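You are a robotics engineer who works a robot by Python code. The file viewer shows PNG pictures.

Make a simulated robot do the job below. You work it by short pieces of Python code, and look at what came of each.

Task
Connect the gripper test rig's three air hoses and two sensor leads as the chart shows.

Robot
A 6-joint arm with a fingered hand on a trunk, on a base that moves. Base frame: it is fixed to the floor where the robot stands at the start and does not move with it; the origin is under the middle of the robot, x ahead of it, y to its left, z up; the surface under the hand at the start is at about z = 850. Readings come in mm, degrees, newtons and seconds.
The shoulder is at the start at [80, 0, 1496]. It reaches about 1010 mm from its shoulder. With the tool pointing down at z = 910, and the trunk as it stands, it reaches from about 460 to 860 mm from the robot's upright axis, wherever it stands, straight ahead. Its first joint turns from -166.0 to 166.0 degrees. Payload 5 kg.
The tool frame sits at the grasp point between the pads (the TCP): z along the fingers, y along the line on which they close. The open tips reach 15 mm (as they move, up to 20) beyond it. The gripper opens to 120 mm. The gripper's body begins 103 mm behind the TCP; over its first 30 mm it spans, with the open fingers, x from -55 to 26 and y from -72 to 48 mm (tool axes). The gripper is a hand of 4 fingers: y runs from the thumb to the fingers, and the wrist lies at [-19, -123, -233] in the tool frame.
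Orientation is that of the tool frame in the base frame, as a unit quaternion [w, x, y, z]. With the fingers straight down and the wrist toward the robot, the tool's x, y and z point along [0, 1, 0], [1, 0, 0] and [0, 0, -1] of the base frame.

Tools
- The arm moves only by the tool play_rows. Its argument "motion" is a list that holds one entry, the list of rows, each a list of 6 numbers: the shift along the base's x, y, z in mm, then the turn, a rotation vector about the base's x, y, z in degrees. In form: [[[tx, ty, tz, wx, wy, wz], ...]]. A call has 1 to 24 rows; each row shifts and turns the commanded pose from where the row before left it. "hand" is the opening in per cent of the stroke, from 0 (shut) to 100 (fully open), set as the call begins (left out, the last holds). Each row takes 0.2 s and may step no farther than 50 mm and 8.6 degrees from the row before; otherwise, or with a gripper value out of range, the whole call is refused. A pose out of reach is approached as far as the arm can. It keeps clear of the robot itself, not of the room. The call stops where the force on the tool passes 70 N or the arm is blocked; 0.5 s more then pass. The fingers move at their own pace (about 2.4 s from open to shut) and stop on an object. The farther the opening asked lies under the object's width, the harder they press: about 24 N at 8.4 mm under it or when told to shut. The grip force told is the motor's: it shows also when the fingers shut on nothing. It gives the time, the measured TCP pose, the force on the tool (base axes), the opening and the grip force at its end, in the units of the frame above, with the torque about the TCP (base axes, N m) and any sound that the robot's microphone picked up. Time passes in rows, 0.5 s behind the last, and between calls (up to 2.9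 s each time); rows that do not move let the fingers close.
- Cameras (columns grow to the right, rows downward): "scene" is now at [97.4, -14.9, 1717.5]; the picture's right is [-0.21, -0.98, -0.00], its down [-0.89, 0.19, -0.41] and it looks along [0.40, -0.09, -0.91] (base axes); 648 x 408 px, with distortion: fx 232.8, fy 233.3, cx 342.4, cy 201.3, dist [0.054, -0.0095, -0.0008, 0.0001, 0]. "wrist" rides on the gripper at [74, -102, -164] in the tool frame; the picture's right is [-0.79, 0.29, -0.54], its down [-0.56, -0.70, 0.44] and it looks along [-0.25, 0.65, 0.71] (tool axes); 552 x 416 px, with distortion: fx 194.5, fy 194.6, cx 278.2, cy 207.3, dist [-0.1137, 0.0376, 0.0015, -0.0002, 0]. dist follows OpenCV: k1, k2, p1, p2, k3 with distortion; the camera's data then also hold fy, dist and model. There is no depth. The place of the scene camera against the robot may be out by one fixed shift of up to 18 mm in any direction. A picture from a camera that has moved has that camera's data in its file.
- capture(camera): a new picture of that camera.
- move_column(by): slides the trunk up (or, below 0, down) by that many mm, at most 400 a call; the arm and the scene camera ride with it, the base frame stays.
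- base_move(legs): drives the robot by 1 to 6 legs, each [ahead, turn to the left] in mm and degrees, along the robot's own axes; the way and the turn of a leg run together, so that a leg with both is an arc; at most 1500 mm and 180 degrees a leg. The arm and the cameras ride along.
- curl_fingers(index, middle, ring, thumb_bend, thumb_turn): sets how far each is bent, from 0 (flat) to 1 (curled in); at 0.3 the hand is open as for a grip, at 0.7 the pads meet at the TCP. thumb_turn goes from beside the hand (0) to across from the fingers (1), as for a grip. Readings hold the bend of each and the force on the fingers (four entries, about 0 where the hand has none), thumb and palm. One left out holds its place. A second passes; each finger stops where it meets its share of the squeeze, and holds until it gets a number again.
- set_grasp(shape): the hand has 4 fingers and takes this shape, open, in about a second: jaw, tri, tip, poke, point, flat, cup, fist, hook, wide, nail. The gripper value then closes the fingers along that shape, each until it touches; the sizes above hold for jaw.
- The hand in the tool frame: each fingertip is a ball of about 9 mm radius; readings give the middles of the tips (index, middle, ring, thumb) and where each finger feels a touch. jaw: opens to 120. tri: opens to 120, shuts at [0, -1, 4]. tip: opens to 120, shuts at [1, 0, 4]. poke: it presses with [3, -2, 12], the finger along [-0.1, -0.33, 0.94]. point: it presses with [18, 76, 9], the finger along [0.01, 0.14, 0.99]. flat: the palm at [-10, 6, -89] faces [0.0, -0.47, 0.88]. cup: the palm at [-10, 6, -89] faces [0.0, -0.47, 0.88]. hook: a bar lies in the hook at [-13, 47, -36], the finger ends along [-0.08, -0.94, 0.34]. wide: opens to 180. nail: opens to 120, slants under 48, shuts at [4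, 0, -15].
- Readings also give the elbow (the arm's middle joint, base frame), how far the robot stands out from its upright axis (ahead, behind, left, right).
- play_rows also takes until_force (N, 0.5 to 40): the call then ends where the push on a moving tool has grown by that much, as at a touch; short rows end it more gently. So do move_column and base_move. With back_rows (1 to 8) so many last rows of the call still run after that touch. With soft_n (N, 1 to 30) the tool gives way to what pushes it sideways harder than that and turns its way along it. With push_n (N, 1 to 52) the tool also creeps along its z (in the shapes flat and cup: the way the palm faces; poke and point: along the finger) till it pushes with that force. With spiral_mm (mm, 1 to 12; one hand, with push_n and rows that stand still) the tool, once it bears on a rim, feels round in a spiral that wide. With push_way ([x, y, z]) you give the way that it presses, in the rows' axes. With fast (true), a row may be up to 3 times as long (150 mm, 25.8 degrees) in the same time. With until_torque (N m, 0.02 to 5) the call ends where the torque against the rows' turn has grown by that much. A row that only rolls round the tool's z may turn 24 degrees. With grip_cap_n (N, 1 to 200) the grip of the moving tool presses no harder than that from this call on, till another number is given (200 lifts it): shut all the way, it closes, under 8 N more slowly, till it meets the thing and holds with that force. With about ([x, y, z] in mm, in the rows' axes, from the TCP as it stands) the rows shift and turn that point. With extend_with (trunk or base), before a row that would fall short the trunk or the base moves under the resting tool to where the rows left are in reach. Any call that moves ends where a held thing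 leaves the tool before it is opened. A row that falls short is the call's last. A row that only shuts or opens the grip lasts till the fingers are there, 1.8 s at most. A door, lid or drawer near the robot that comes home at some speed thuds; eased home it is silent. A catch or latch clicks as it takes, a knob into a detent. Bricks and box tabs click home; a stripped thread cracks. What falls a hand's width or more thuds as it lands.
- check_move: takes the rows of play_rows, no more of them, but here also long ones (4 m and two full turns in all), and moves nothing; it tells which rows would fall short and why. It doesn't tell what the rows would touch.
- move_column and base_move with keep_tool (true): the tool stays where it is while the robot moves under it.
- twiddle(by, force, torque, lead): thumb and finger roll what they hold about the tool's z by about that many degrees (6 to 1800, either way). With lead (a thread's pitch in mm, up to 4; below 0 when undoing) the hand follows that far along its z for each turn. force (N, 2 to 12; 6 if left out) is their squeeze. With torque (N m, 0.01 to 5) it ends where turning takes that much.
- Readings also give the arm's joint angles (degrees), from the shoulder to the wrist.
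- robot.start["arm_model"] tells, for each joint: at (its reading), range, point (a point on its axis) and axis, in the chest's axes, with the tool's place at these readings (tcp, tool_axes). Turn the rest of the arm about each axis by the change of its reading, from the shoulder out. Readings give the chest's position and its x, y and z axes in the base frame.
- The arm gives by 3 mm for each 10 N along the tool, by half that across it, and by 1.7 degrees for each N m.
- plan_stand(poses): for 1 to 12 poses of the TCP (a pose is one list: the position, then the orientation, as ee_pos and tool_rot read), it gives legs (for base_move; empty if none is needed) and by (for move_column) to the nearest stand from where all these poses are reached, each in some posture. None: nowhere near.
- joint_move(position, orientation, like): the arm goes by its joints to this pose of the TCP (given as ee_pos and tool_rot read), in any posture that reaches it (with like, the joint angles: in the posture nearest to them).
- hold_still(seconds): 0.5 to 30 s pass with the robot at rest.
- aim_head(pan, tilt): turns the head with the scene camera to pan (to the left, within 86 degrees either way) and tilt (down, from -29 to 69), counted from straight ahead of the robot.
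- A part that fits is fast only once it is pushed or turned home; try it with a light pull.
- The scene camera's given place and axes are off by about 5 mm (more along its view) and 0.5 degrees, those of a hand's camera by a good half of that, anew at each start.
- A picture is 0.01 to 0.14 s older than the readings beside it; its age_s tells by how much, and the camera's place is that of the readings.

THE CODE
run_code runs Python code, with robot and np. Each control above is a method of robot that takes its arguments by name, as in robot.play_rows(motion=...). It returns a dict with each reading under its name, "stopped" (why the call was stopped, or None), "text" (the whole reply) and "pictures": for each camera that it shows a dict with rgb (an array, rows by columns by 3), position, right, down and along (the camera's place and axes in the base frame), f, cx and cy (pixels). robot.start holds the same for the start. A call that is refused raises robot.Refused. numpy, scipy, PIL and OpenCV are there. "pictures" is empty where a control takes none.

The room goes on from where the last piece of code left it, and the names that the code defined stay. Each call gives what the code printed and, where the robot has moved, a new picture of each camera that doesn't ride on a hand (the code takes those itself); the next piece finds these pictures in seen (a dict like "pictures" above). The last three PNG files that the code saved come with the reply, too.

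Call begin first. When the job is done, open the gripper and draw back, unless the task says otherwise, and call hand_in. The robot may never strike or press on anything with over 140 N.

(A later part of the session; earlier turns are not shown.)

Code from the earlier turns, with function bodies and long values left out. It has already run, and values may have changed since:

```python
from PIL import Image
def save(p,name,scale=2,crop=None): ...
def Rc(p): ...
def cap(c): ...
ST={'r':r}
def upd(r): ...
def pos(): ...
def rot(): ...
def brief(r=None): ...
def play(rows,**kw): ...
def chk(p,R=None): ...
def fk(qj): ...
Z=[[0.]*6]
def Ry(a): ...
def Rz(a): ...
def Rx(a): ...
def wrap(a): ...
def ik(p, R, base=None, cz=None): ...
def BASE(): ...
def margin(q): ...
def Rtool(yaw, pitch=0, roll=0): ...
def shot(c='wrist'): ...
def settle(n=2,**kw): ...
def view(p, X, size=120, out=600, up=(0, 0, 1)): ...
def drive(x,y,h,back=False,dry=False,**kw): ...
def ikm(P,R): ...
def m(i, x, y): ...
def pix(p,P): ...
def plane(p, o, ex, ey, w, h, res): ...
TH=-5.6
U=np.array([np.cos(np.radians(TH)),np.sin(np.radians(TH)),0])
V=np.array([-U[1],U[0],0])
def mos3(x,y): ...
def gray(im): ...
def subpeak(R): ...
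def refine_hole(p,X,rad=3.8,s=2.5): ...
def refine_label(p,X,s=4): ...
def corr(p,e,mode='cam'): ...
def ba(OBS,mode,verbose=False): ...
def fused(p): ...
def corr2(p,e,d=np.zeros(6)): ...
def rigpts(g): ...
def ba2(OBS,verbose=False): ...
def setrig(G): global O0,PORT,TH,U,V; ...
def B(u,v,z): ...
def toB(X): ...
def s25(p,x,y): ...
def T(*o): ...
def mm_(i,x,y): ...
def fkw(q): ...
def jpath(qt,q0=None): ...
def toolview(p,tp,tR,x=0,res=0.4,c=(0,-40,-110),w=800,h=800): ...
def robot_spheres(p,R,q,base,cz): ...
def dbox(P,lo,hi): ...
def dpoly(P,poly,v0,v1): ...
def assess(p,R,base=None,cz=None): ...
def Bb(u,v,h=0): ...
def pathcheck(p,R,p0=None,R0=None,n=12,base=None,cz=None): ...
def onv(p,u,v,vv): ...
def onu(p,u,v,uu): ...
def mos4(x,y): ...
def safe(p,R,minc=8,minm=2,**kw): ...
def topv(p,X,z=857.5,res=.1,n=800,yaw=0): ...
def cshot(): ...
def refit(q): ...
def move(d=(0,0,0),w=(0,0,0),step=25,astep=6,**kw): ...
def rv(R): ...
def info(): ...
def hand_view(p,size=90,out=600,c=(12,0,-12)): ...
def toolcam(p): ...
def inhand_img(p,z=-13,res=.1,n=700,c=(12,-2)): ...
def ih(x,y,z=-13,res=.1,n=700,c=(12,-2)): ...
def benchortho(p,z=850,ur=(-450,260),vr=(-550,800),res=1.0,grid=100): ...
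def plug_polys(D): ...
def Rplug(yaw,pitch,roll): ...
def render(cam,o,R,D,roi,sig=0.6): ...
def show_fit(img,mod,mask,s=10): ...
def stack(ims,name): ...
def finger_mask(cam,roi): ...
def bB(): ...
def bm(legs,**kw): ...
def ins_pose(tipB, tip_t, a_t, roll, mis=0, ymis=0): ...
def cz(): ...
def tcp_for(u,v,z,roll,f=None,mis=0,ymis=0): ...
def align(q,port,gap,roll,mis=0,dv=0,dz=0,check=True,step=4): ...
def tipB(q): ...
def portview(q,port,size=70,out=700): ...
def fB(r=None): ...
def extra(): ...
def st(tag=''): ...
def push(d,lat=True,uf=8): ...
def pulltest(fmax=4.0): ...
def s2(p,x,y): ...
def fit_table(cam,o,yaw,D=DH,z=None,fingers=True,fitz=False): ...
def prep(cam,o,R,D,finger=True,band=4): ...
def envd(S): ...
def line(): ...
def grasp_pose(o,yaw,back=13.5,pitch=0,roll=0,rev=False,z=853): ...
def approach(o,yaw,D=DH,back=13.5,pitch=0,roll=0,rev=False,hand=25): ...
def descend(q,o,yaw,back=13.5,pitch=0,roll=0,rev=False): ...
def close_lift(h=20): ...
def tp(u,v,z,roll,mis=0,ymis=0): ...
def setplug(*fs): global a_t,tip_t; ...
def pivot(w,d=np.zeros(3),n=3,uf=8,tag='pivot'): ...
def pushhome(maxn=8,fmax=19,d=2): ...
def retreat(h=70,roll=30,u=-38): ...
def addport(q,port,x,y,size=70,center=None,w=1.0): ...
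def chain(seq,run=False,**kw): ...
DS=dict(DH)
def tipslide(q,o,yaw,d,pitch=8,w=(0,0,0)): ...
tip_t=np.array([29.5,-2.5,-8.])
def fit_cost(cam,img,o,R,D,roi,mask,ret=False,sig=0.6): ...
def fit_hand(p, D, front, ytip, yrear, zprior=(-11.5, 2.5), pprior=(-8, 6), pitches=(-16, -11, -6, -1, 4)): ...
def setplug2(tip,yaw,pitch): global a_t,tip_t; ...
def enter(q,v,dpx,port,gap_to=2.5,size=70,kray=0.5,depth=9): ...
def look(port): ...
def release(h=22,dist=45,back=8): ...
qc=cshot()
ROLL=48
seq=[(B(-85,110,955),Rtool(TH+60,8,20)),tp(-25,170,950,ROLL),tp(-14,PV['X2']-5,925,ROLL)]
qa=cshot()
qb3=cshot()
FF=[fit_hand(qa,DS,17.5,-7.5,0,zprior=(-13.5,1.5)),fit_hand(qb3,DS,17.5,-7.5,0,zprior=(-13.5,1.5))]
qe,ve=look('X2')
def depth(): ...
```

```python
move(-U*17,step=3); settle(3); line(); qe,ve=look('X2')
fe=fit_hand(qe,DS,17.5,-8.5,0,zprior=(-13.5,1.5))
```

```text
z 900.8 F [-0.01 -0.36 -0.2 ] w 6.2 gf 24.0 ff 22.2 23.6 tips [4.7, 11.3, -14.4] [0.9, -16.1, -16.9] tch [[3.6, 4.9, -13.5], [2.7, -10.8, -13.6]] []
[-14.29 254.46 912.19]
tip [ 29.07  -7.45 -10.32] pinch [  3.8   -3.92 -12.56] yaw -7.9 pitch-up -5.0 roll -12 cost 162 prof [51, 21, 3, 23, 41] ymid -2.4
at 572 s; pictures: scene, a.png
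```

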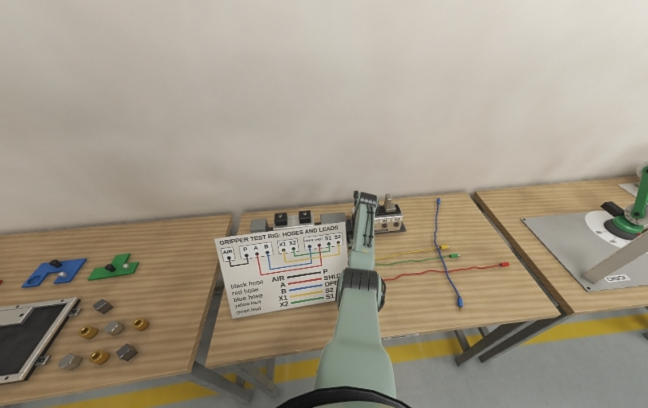

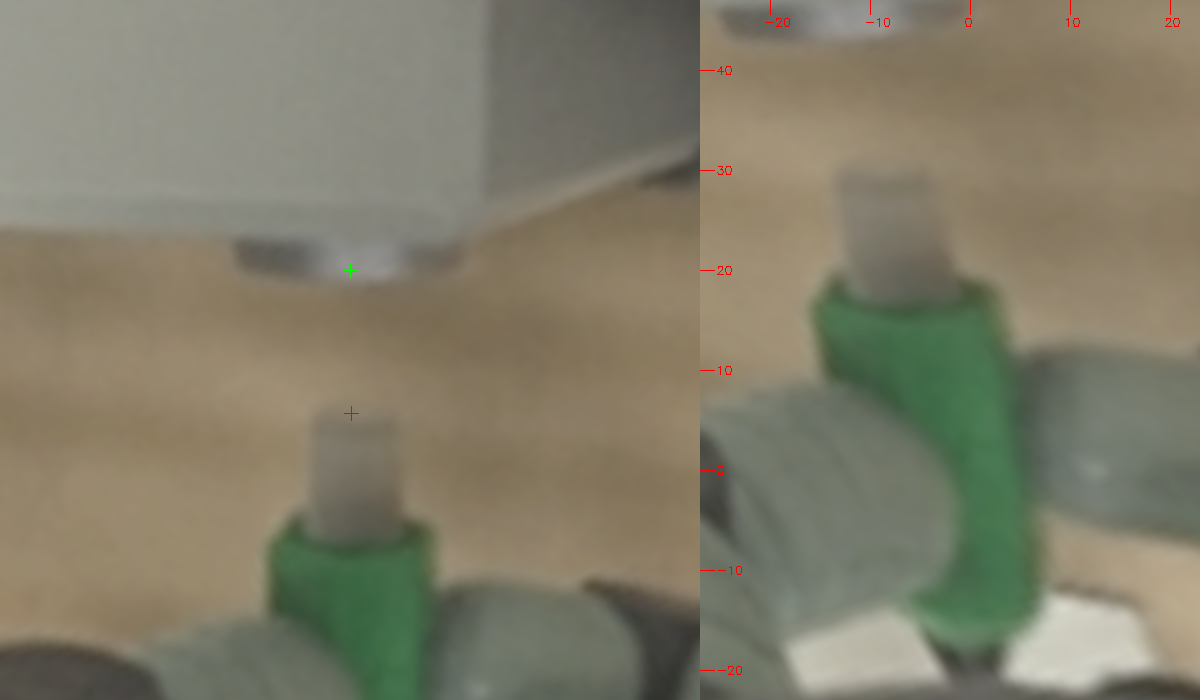

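```python
setplug(fe)
enter(qe,ve,-7,'X2',kray=0.8); 
```

```text
tip_t [ 29.07  -7.45 -10.32] a [ 0.99 -0.14  0.09]
corr [np.float64(11.7), np.float64(1.3), np.float64(-1.6)] ray err 2.4
 tip [ -3.3  257.6  911.85] F [-0.47 -0.26  0.  ] w 6.2 ff 22.2 23.5 tch [[3.6, 5.1, -13.1], [3.2, -10.8, -12.6]] []
 tip [ -0.03 256.05 912.81] F [-0.78  0.61  0.4 ] w 6.0 ff 22.3 23.3 tch [[3.6, 5.3, -13.5], [2.5, -11.9, -12.6]] ["stopped in row 6: the force on the tool changed by as much as was asked; the commanded pose now lies on the row's line, as far along as the tool got"]
rest tip [ -0.03 256.05 912.81] F [-0.99  0.48 -0.12] w 6.0 ff 22.1 23.3 tch [[4.1, 4.5, -13.9], [3.2, -10.8, -13.1]] []
at 576 s; pictures: scene
```

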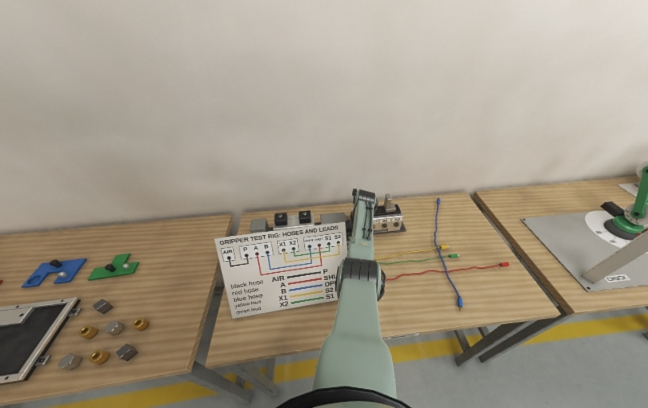

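```python
q0=cshot()
r=play(Z*6,push_n=8,push_way=[float(x) for x in U],spiral_mm=4); st(); 
q,v=look('X2'); print(tipB(q0))
```

```text
tip [  7.04 254.42 908.89] F [-4.17  0.11 -0.52] w 6.0 ff 22.3 24.8 tch [[4.4, 5.0, -13.0], [2.0, -9.9, -12.7]] ['the tool went since the first touch: [6.2, -1.8, -2.7]', 'stopped in row 6: it sank and bears again, or is held from two sides; the commanded pose is now the measured one']
[  7.14 253.97 908.95]
[  0.29 255.59 912.41]
at 580 s; pictures: scene, a.png
```

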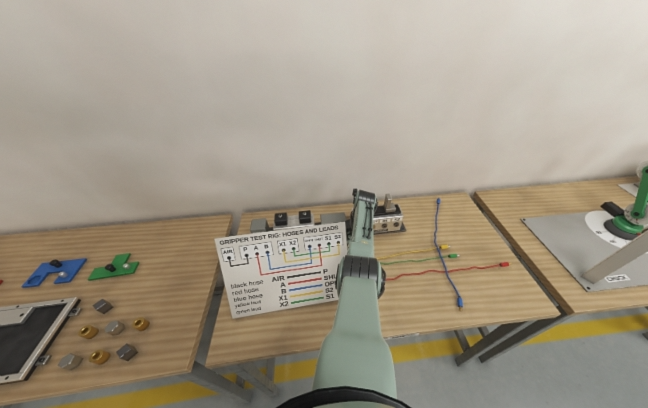

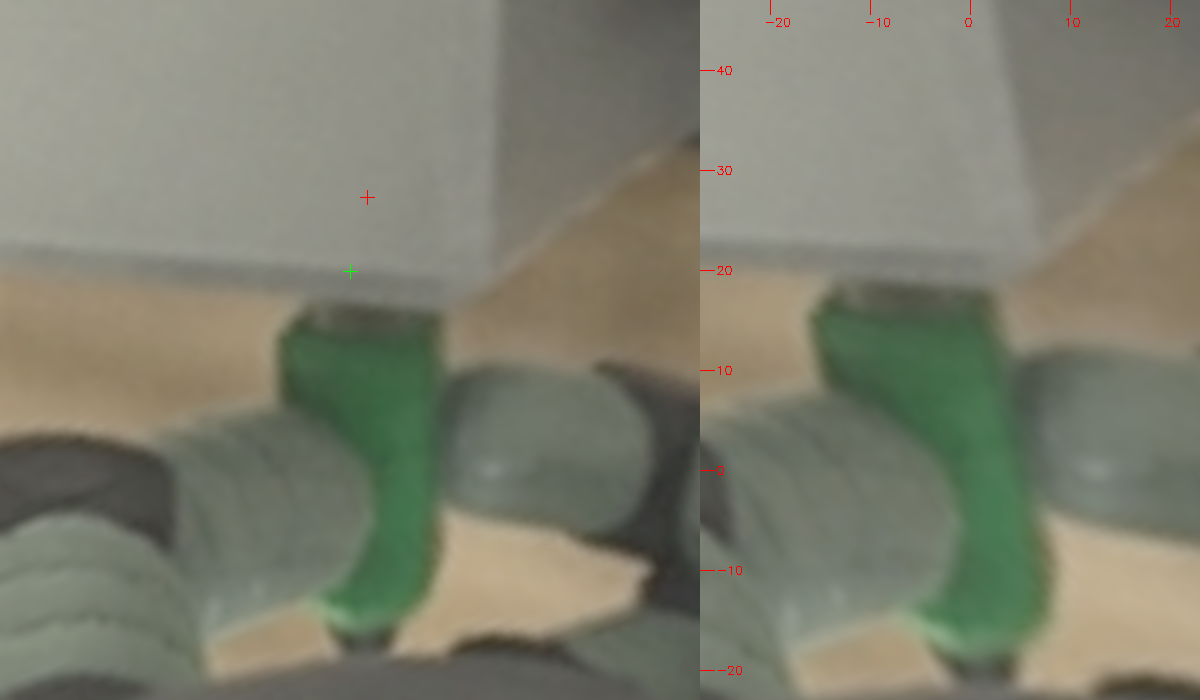

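```python
ok=pushhome(maxn=7,fmax=17); q,v=look('X2')
if ok:
    release(dist=50)
    q=cshot(); save(q,'b.png',2)
```

```text
push 2.0 tip [  7.28 254.64 908.54] F [-8.28 -0.49  3.58] w 6.0 ff 21.8 25.3 tch [[4.0, 5.6, -13.8], [2.6, -10.0, -12.7]] []
push 2.0 tip [  6.21 256.31 908.47] F [-13.37   0.42   3.17] w 6.0 ff 21.6 25.7 tch [[3.4, 4.7, -13.6], [1.6, -10.0, -12.3]] []
push 2.0 tip [  6.39 256.04 908.49] F [-15.44   0.42   2.94] w 5.5 ff 20.4 25.6 tch [[3.7, 4.9, -14.0], [1.8, -9.8, -13.3]] []
push 2.0 tip [  7.74 255.04 908.91] F [-17.84   0.28   1.85] w 5.1 ff 21.4 25.4 tch [[2.9, 4.9, -13.2], [-0.2, -9.8, -13.4]] []
[  8.84 254.37 908.52]
at 587 s; pictures: scene, a.png
```

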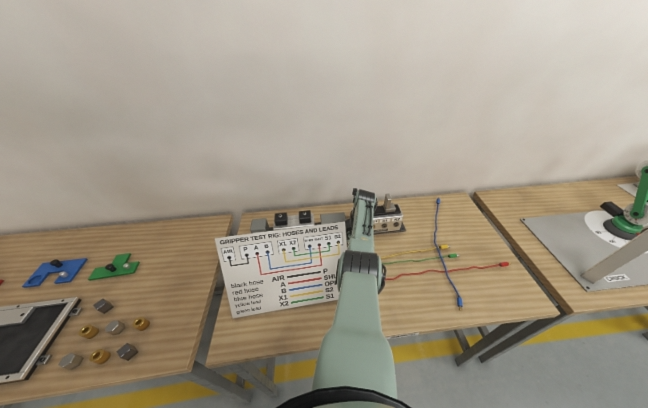

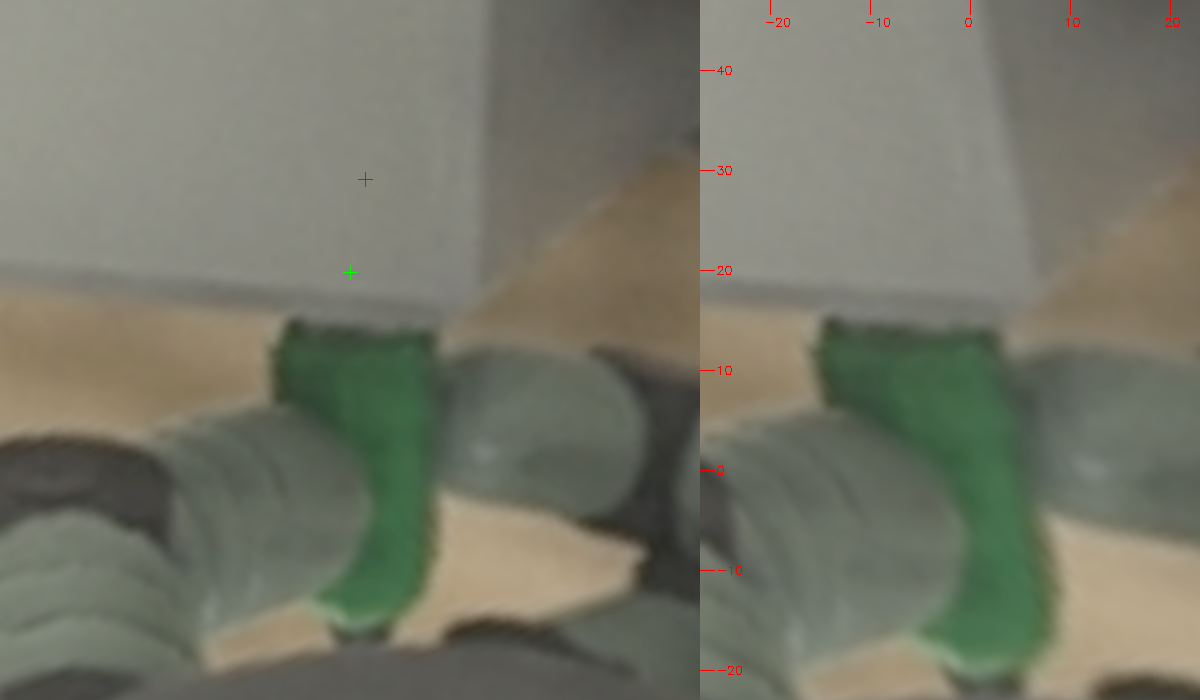

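```python
push(-2); push(-2)
pivot(2*V); pivot(2*V)
q,v=look('X2')
```

```text
push -2.0 tip [  7.65 255.   909.04] F [-13.7   -0.24   0.86] w 5.1 ff 22.2 25.6 tch [[3.0, 4.2, -12.2], [0.7, -9.8, -12.9]] []
push -2.0 tip [  7.99 255.84 908.98] F [-8.26 -1.99 -1.59] w 5.2 ff 24.6 25.0 tch [[3.8, 5.4, -13.0], [0.8, -9.6, -12.6]] []
pivot chart 30 tip [  9.1  256.57 908.43] F [-9.33 -2.01 -2.15] w 5.2 ff 24.3 24.2 tch [[3.7, 5.4, -13.3], [0.5, -10.1, -13.0]] []
pivot chart 35 tip [  8.84 255.96 910.25] F [-7.54 -0.76 -1.91] w 5.2 ff 24.2 24.7 tch [[4.0, 5.2, -12.9], [1.0, -10.1, -12.7]] []
[  9.64 254.87 909.82]
at 593 s; pictures: scene, a.png
```

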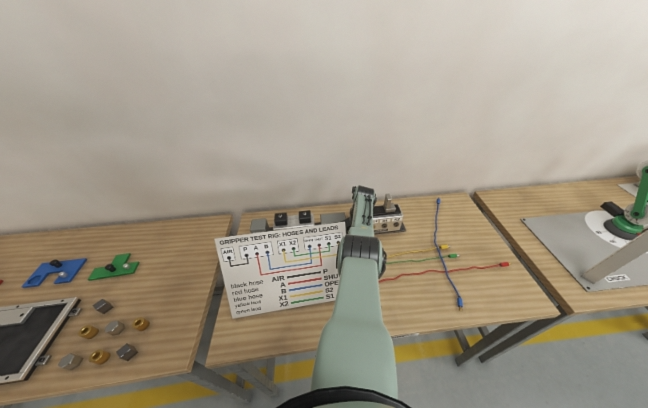

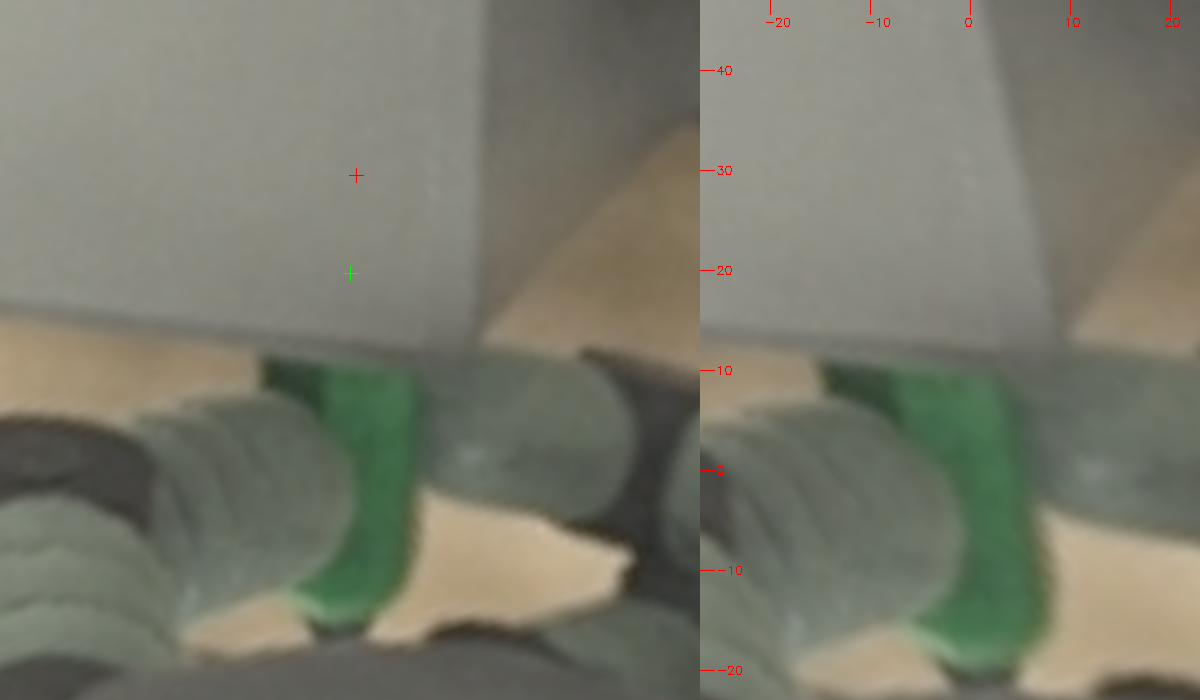

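```python
print(ST['r']['joint angles'],assess(pos()+5*U,rot())[2])
ok=pushhome(maxn=4,fmax=15,d=1.5); q,v=look('X2')
```

```text
Traceback (most recent call last):
  File "code102", line 2, in <module>
    print(ST['r']['joint angles'],assess(pos()+5*U,rot())[2])
                                  ~~~~~~~~~~~~~~~~~~~~~~~^^^
TypeError: 'NoneType' object is not subscriptable
at 593 s; pictures: none, as the robot has not moved
```

```python
print(ST['r']['joint angles'],cz())
push(-1.5)
for i in range(3):
    upd(robot.move_column(by=-10,keep_tool=True)); st('col'); 
    if np.abs(fB()[1:]).max()>6: break
print(ST['r']['joint angles'],cz(),assess(pos()+5*U,rot())[2])
push(0)
ok=pushhome(maxn=5,fmax=15,d=1.5); q,v=look('X2')
```

```text
[16.5, 52.1, 0.0, 25.5, 10.8, -82.6, 85.5] 1477.5
push -1.5 tip [  8.44 255.68 910.19] F [-3.52  0.52 -0.58] w 5.2 ff 23.7 26.1 tch [[4.0, 5.2, -13.4], [1.3, -10.0, -12.7]] []
col tip [  8.46 255.72 910.15] F [-3.18 -0.37 -1.8 ] w 5.2 ff 23.9 26.0 tch [[3.5, 5.2, -12.7], [1.7, -9.9, -11.3]] []
col tip [  8.47 255.62 910.15] F [-4.01  1.55 -1.5 ] w 5.2 ff 23.7 26.0 tch [[4.1, 4.9, -13.4], [2.0, -9.8, -11.7]] []
col tip [  8.45 255.6  910.3 ] F [-4.6  -0.24 -2.  ] w 5.2 ff 23.9 26.1 tch [[4.4, 4.6, -13.1], [1.9, -10.2, -11.6]] []
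[16.5, 48.5, 0.0, 37.8, 10.6, -91.1, 87.0] 1446.7 {'chart': (26.0, 27), 'gusset': (104.0, 14), 'rig': (3.0, 2), 'wall': (144.0, 23), 'table': (32.0, 7), 'neigh': (685.0, 22)}
push 0.0 tip [  8.46 255.5  910.2 ] F [-3.72  1.17  0.05] w 5.2 ff 23.1 26.6 tch [[4.2, 4.4, -13.5], [1.4, -10.3, -12.0]] []
push 1.5 tip [  8.82 255.59 909.93] F [-5.47 -0.27  0.2 ] w 5.1 ff 23.3 24.5 tch [[3.3, 6.2, -13.6], [1.3, -9.4, -13.0]] []
push 1.5 tip [  9.05 254.98 908.75] F [-7.77 -0.15  1.04] w 5.1 ff 22.9 24.2 tch [[3.4, 5.4, -12.8], [1.4, -9.2, -12.1]] []
push 1.5 tip [  9.42 254.95 908.48] F [-9.76 -1.45  1.64] w 5.1 ff 22.9 23.9 tch [[3.1, 4.7, -13.4], [1.4, -9.6, -13.2]] []
push 1.5 tip [ 11.74 254.19 909.29] F [-13.4  -0.6  -0.8] w 5.0 ff 22.5 23.8 tch [[3.6, 4.6, -12.4], [0.1, -10.0, -11.7]] []
push 1.5 tip [ 11.52 253.79 908.29] F [-13.39  -0.28   0.59] w 4.8 ff 20.6 23.9 tch [[3.9, 5.3, -11.6], [-0.4, -9.3, -12.1]] []
[ 12.4  253.56 908.01]
at 607 s; pictures: scene, a.png
```

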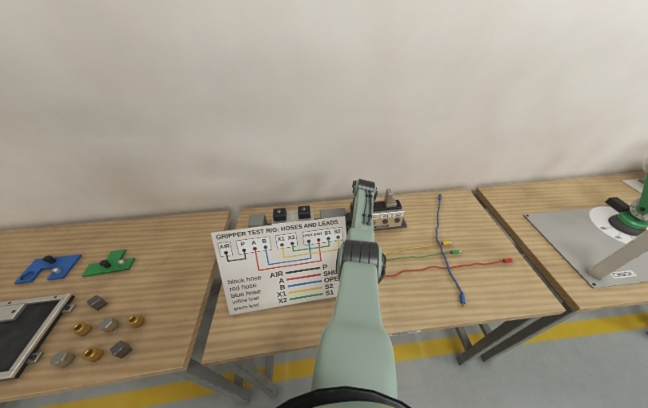

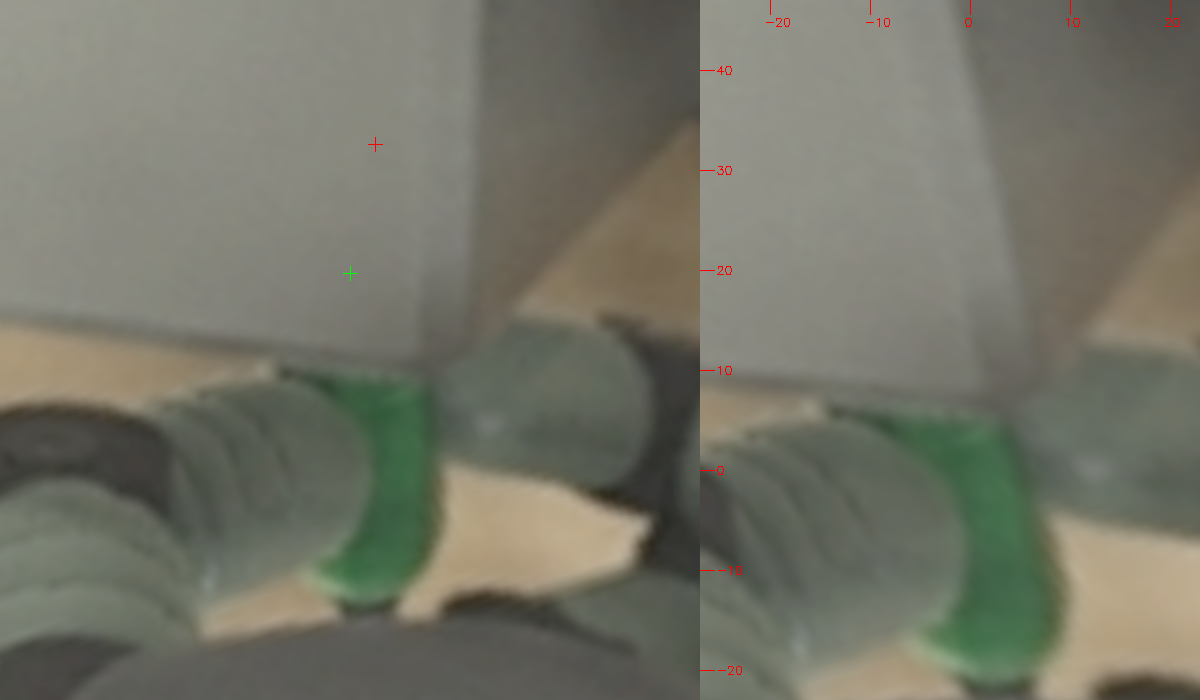

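```python
ok=pushhome(maxn=2,fmax=17,d=1.3); q,v=look('X2')
```

```text
push 1.3 tip [ 12.02 253.91 908.41] F [-13.76  -1.13  -0.81] w 4.7 ff 21.0 23.6 tch [[4.3, 4.5, -14.0], [0.6, -10.6, -11.8]] []
push 1.3 tip [ 14.71 253.52 908.36] F [-15.71   0.7    1.83] w 4.8 ff 20.3 25.2 tch [[4.7, 5.1, -13.6], [1.4, -9.8, -11.9]] ['heard: snap']
[ 14.68 253.45 908.47]
at 610 s; pictures: scene, a.png
```

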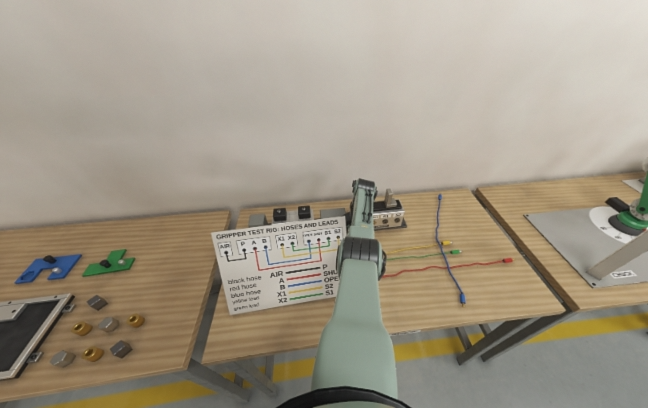

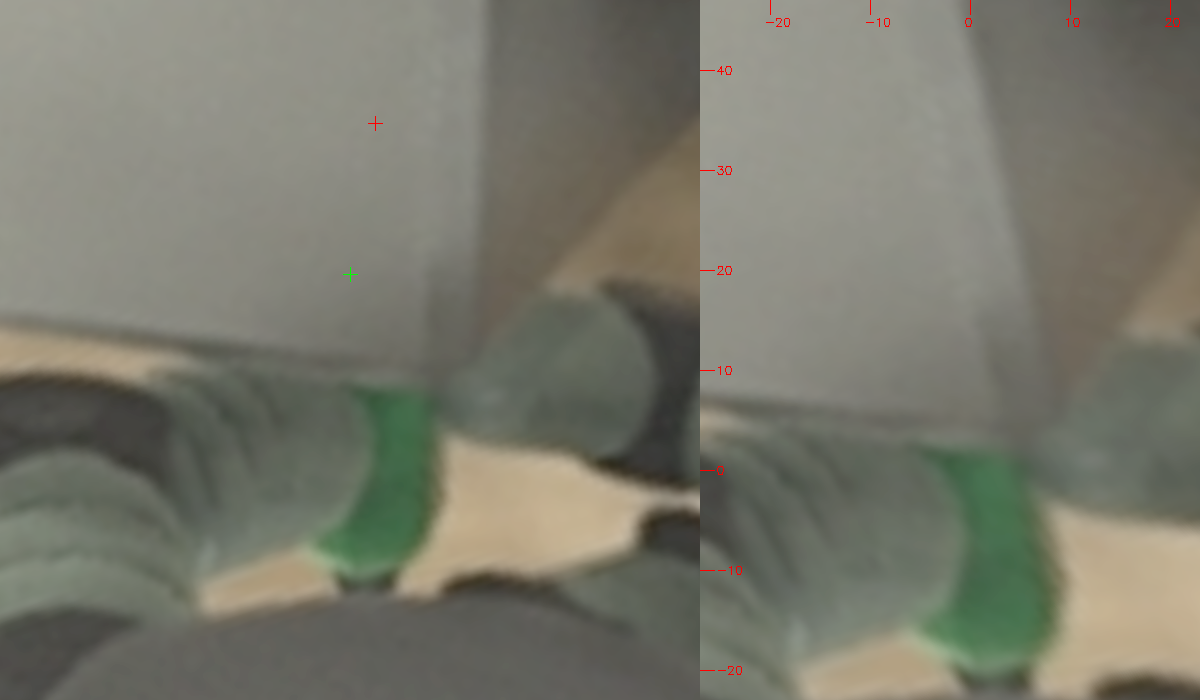

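```python
release(dist=45,back=12)
seq=[(B(-70,150,990),Rtool(TH+10,12,40)),(B(-110,60,980),Rtool(TH+60,8,10)),(B(-170,60,960),Rtool(TH+90,8,0))]
chain(seq)
for x in seq: safe(*x,step=12,astep=5)
settle(); q=cshot(); save(q,'b.png',2)
upd(robot.move_column(by=105)); 
safe(B(-200,120,1180),Rtool(TH+80,0,-10),step=25)
s=cap('scene'); Image.fromarray(benchortho(s,855,vr=(-550,450),res=.8)).save('a.png')
```

```text
push -2.0 tip [ 14.25 253.56 908.53] F [-10.48   1.42   0.78] w 4.8 ff 20.9 26.5 tch [[4.9, 4.7, -14.6], [2.1, -10.3, -12.6]] []
push -2.0 tip [ 13.6  254.6  908.41] F [-9.08  1.69 -0.35] w 4.7 ff 22.0 27.2 tch [[4.6, 4.9, -14.3], [2.1, -10.5, -11.8]] []
push -2.0 tip [ 12.62 255.5  909.45] F [-5.25  1.13 -1.36] w 4.8 ff 22.6 26.3 tch [[5.1, 4.8, -14.8], [2.6, -9.5, -12.8]] []
push -2.0 tip [ 12.42 255.54 909.48] F [-3.8   0.88  0.47] w 4.8 ff 22.4 26.9 tch [[4.7, 5.3, -12.9], [2.6, -10.3, -12.2]] []
push -1.2 tip [ 11.93 256.29 910.48] F [ 0.49  0.37 -0.76] w 5.2 ff 23.0 27.1 tch [[6.0, 4.2, -13.8], [4.3, -10.1, -12.3]] []
push -1.2 tip [ 12.09 256.71 911.09] F [3.73 0.38 0.38] w 5.2 ff 23.7 27.0 tch [[3.4, 4.7, -13.1], [3.7, -11.3, -13.3]] []
push 1.5 tip [ 12.77 256.71 910.05] F [ 2.87 -1.73  1.65] w 5.4 ff 24.1 25.6 tch [[4.6, 4.1, -13.8], [2.7, -9.7, -13.3]] []
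open tip [ 12.54 257.   909.45] F [0.24 0.36 0.02] w 27.7 ff 0.1 0.0 tch [] []
(17, 3, [19, 48, 0, 44, 10, -97, 85], {'chart': (25.0, 27), 'rig': (4.0, 2), 'table': (31.0, 7)})
away tip [ -2.57 222.61 938.85] F [0.57 0.27 0.2 ] w 27.7 ff 0.0 0.0 tch [] []
(12, 3, [27, 38, 0, 73, 10, -103, 57], {'rig': (24.0, 1)})
(12, 4, [33, 30, 0, 86, 8, -88, 3], {'rig': (58.0, 8)})
(26, 2, [42, 22, 0, 92, 28, -88, -32], {})
at 637 s; pictures: scene, b.png, a.png
```

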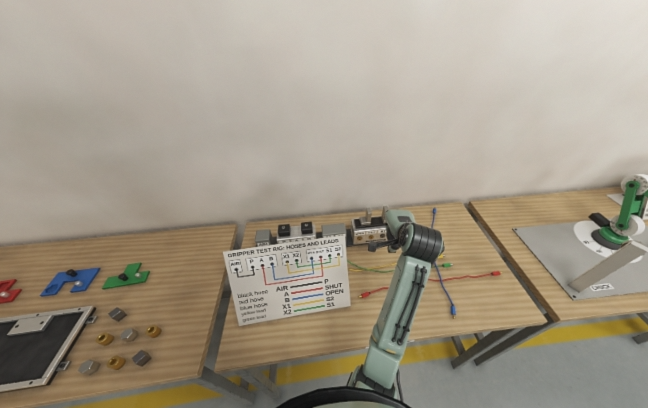

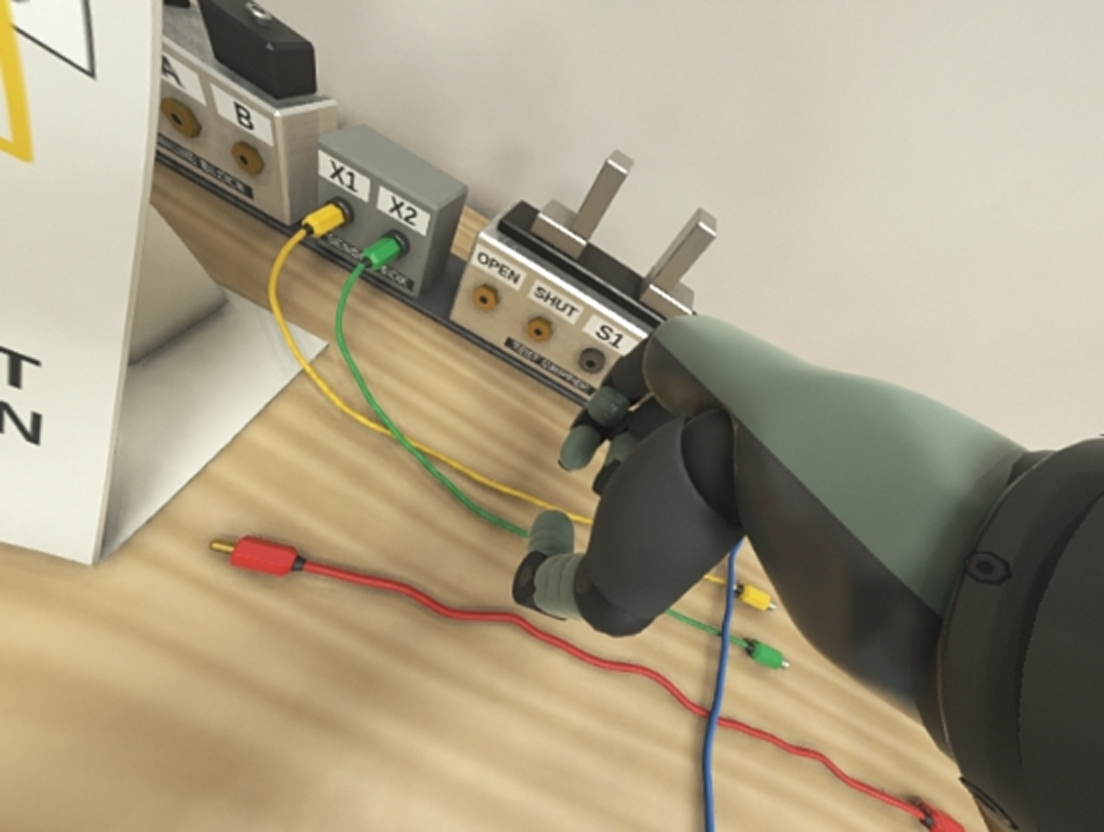

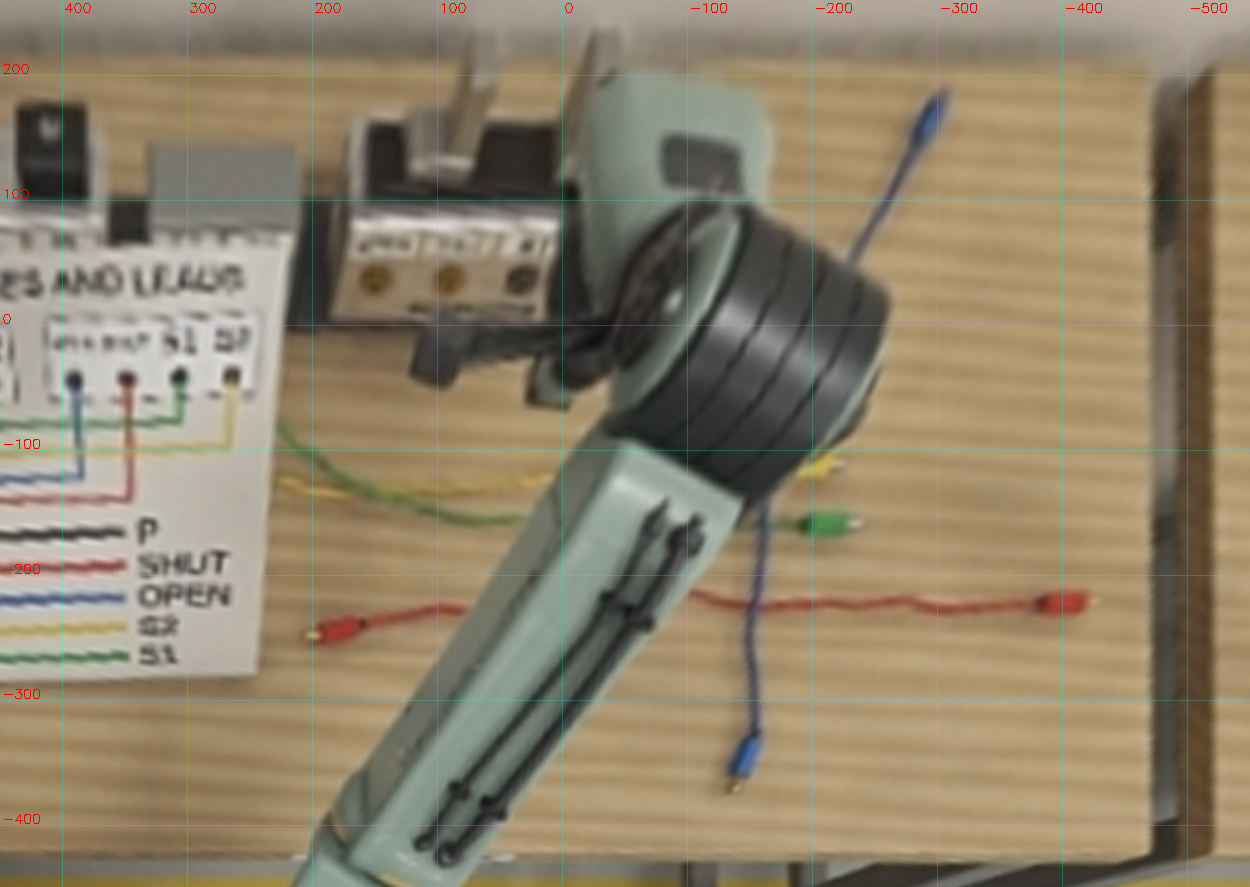

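```python
import inspect
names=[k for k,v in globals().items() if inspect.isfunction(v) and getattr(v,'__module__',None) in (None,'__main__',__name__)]
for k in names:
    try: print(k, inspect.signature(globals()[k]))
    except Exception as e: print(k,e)
brief()
```

```text
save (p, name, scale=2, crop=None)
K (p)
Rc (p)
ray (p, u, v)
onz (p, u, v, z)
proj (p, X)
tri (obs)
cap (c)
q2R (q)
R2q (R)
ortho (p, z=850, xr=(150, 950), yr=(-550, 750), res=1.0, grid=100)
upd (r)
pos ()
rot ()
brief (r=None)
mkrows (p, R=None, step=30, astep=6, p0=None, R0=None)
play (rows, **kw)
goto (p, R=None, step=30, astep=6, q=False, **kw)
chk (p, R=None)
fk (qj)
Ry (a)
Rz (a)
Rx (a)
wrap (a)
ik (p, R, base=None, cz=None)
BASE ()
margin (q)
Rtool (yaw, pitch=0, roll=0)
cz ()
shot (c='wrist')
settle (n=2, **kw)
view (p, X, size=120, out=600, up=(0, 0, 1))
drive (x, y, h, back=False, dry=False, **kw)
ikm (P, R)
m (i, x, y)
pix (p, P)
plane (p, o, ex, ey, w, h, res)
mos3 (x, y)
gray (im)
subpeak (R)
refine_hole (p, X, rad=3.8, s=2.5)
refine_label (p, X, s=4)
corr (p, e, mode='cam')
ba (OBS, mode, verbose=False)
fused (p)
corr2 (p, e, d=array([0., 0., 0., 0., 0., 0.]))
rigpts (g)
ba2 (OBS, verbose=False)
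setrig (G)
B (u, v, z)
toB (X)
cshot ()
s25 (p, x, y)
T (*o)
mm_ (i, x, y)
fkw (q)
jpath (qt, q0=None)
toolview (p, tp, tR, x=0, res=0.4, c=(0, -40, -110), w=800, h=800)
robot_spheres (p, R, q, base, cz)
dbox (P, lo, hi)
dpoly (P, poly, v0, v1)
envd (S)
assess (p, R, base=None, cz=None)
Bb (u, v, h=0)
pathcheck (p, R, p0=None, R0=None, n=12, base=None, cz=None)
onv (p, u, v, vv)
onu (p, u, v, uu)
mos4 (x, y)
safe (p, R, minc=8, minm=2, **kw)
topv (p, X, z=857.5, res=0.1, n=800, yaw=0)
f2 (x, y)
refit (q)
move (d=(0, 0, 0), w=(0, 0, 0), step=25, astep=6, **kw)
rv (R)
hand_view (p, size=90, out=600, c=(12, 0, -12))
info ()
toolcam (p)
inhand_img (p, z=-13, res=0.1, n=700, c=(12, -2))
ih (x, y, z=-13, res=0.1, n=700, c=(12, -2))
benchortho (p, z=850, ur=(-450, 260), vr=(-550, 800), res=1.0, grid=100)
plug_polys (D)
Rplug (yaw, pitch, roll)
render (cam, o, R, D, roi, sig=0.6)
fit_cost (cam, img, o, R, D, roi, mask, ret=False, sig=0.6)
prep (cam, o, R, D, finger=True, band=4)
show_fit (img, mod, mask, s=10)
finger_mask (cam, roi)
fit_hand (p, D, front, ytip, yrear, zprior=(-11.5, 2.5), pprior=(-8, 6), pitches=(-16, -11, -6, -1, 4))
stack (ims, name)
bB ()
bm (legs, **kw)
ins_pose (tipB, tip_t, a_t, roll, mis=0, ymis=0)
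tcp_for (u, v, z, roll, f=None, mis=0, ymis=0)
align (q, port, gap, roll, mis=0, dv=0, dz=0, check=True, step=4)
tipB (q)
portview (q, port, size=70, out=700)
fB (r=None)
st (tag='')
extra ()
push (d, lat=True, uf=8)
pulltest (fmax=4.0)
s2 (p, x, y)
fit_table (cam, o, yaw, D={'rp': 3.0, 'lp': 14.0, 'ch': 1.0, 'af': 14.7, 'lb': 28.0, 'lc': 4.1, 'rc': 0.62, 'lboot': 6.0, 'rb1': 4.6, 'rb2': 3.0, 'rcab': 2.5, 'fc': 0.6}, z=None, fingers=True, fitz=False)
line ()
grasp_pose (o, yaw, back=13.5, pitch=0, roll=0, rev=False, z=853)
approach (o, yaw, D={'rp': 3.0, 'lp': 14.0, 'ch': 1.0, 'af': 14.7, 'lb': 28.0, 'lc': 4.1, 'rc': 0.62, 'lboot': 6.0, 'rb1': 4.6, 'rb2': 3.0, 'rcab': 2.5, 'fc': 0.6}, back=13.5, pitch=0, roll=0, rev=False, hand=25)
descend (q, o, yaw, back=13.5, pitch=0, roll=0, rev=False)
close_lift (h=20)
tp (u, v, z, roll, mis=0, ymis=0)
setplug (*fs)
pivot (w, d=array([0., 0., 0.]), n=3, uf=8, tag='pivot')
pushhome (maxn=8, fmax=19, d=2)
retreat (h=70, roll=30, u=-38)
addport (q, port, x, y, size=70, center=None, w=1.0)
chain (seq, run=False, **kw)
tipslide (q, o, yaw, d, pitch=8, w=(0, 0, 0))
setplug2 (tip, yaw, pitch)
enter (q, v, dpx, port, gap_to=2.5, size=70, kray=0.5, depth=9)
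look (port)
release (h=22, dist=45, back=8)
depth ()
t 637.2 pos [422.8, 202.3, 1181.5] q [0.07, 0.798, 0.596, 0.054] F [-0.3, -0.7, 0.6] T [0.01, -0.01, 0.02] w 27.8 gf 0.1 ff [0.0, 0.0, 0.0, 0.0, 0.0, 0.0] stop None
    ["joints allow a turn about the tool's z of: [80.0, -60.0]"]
at 637 s; pictures: none, as the robot has not moved
```

```python
print(bB(),cz())
p=cap('scene'); save(p,'a.png',2)
Image.fromarray(benchortho(p,855,res=1.0)).save('b.png')
```

```text
[-765.6   337.22    2.14] 1551.6
at 637 s; pictures: a.png, b.png
```

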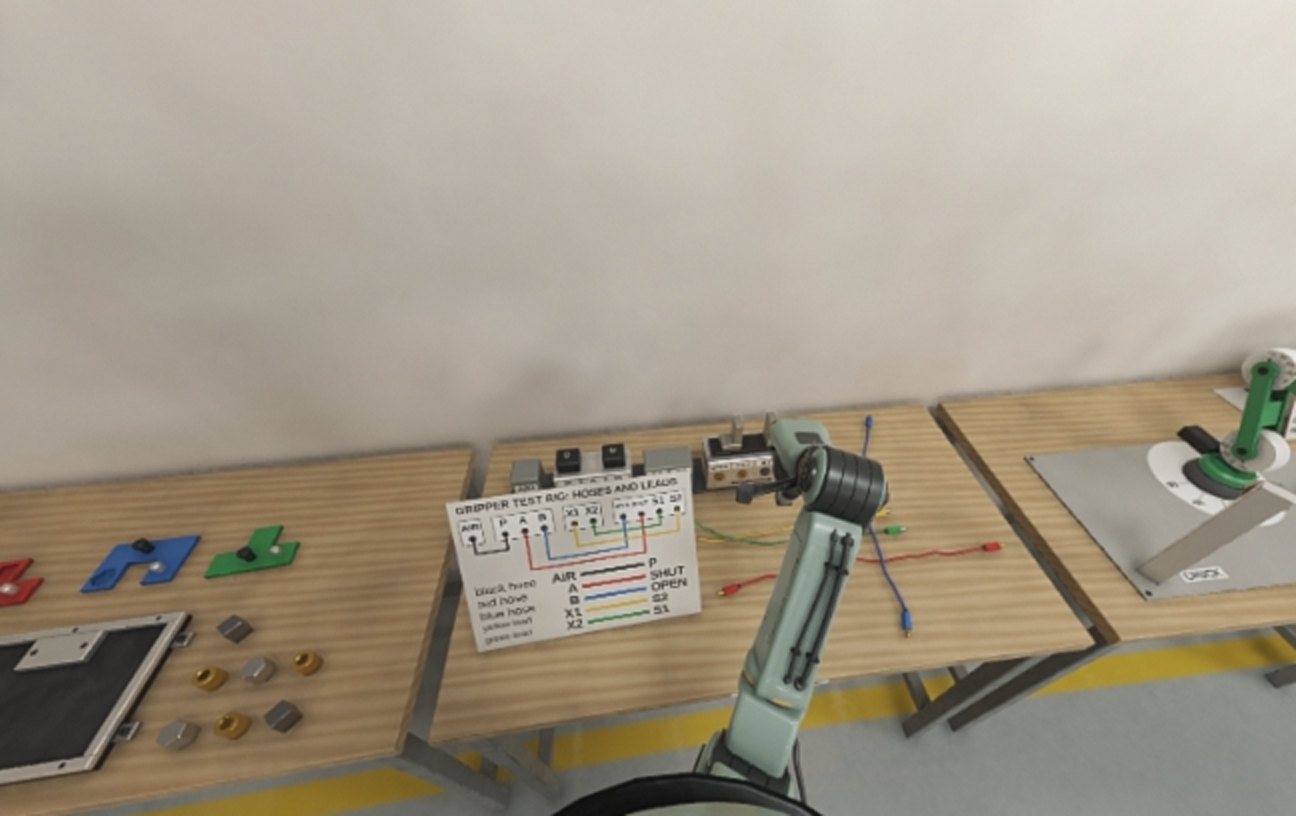

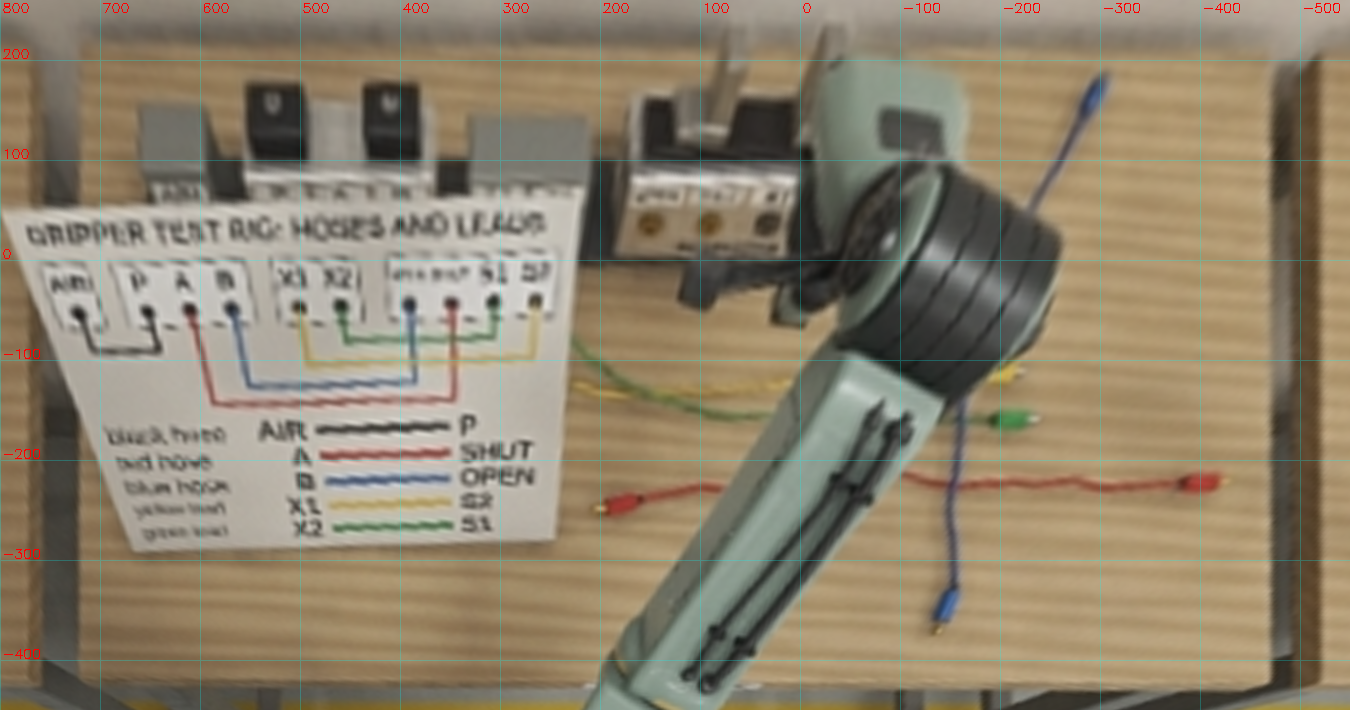

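```python
setplug2([31.5,-4,-7],-5,-7)
o=B(-360,-139,857.5)
Pg,Rg=grasp_pose(o,TH+160,16,6)
Pi,Ri=tp(14,165,911,25)
for bu in (-850,-780,-720,-660,-600):
    for bv in (-200,-150,-100,-50,0,50):
        if np.hypot(bu+373,bv+415)<380: continue
        out=[]
        for h in (0,):
            a=assess(Pg,Rg,Bb(bu,bv,h),1500)
            best=None
            for c in (1250,1300,1350,1400,1450,1500,1550):
                b=assess(Pi,Ri,Bb(bu,bv,h),c)
                if b is not None and b[0][3]>=40:
                    s=min(b[1],b[2]['chart'][0])
                    if best is None or s>best[0]: best=(round(s),c,np.round(b[0]).astype(int).tolist(),b[2]['chart'])
            print(bu,bv,None if a is None else (round(a[1]),np.round(a[0]).astype(int).tolist()),best)
```

```text
-850 -200 (24, [10, 8, 0, 86, 37, -91, -76]) None
-850 -150 (20, [16, 9, 0, 84, 37, -95, -82]) None
-850 -100 (17, [22, 12, 0, 80, 37, -98, -87]) None
-850 -50 (15, [28, 15, 0, 76, 36, -100, -92]) None
-850 0 (13, [33, 19, 0, 70, 35, -102, -97]) None
-850 50 (13, [37, 24, 0, 62, 34, -102, -103]) None
-780 -200 (21, [12, -2, 0, 97, 37, -94, -77]) None
-780 -150 (17, [19, 0, 0, 95, 37, -98, -83]) None
-780 -100 (13, [26, 2, 0, 92, 37, -102, -89]) (9, 1300, [-24, 58, 0, 45, -13, -106, 118], (55.0, 25))
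-780 -50 (10, [32, 6, 0, 88, 36, -105, -94]) (20, 1400, [-20, 52, 0, 41, -12, -95, 117], (56.0, 22))
-780 0 (8, [38, 10, 0, 82, 35, -107, -99]) (17, 1400, [-16, 48, 0, 48, -13, -98, 112], (52.0, 26))
-780 50 (7, [42, 15, 0, 76, 34, -108, -104]) (24, 1450, [-12, 46, 0, 45, -12, -91, 110], (51.0, 26))
-720 -200 (20, [14, -10, 0, 105, 38, -95, -79]) (13, 1350, [-33, 56, 0, 42, -12, -102, 129], (56.0, 22))
-720 -150 (15, [23, -8, 0, 103, 37, -100, -86]) (15, 1400, [-30, 49, 0, 47, -12, -100, 126], (56.0, 22))
-720 -100 (10, [31, -5, 0, 100, 37, -105, -92]) (19, 1450, [-26, 44, 0, 49, -12, -96, 123], (56.0, 22))
-720 -50 (6, [37, -1, 0, 96, 36, -109, -98]) (25, 1500, [-22, 41, 0, 47, -12, -90, 120], (56.0, 22))
-720 0 (3, [43, 3, 0, 91, 34, -112, -103]) (34, 1550, [-17, 39, 0, 41, -13, -81, 117], (56.0, 22))
-720 50 (2, [48, 9, 0, 84, 33, -113, -108]) (32, 1550, [-13, 36, 0, 47, -13, -83, 112], (55.0, 25))
-660 -150 (12, [28, -16, 0, 110, 37, -103, -90]) (22, 1500, [-32, 39, 0, 50, -12, -93, 130], (56.0, 22))
-660 -100 (7, [36, -12, 0, 107, 36, -108, -97]) (28, 1550, [-28, 35, 0, 48, -12, -87, 127], (56.0, 22))
-660 -50 (2, [44, -8, 0, 103, 34, -113, -103]) (25, 1550, [-24, 30, 0, 57, -12, -90, 122], (56.0, 22))
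-660 0 (-1, [49, -2, 0, 97, 32, -116, -108]) (24, 1550, [-19, 27, 0, 62, -12, -91, 117], (56.0, 22))
-660 50 (-3, [54, 3, 0, 91, 31, -118, -113]) (24, 1550, [-14, 24, 0, 67, -12, -91, 112], (53.0, 26))
-600 -100 (3, [45, -19, 0, 112, 33, -112, -105]) (20, 1550, [-31, 25, 0, 66, -12, -95, 129], (56.0, 22))
-600 -50 (-2, [52, -13, 0, 108, 31, -117, -111]) (19, 1550, [-27, 21, 0, 72, -12, -96, 124], (56.0, 22))
-600 0 (-5, [57, -8, 0, 103, 30, -120, -116]) (19, 1550, [-22, 18, 0, 77, -12, -96, 118], (56.0, 22))
-600 50 (-7, [61, -2, 0, 96, 28, -122, -120]) (19, 1550, [-16, 15, 0, 80, -12, -96, 113], (53.0, 26))
at 637 s; pictures: none, as the robot has not moved
```

```python
print(safe(B(-260,200,1245),Rtool(TH+80,0,-10)))
b=bB(); d=np.array([-700,-105])-b[:2]; a=np.degrees(np.arctan2(d[1],d[0])); print(d,a)
bm([[0,a-b[2]],[np.linalg.norm(d),0],[0,-a]])
upd(robot.aim_head(pan=0,tilt=52))
p=cap('scene'); save(p,'a.png',2)
Image.fromarray(benchortho(p,855,res=1.0)).save('b.png')
```

```text
(2, 1, [29, 11, 0, 144, 13, -109, -7], {})
[  65.03 -441.68] -81.62441716128265
base [-711.8 -115.5   -0.6] tcp [-212.77 -279.8  1246.9 ] w 27.8 stop None [29.0, 11.5, 0.0, 144.0, 13.1, -109.4, -7.3]
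at 651 s; pictures: scene, a.png, b.png
```

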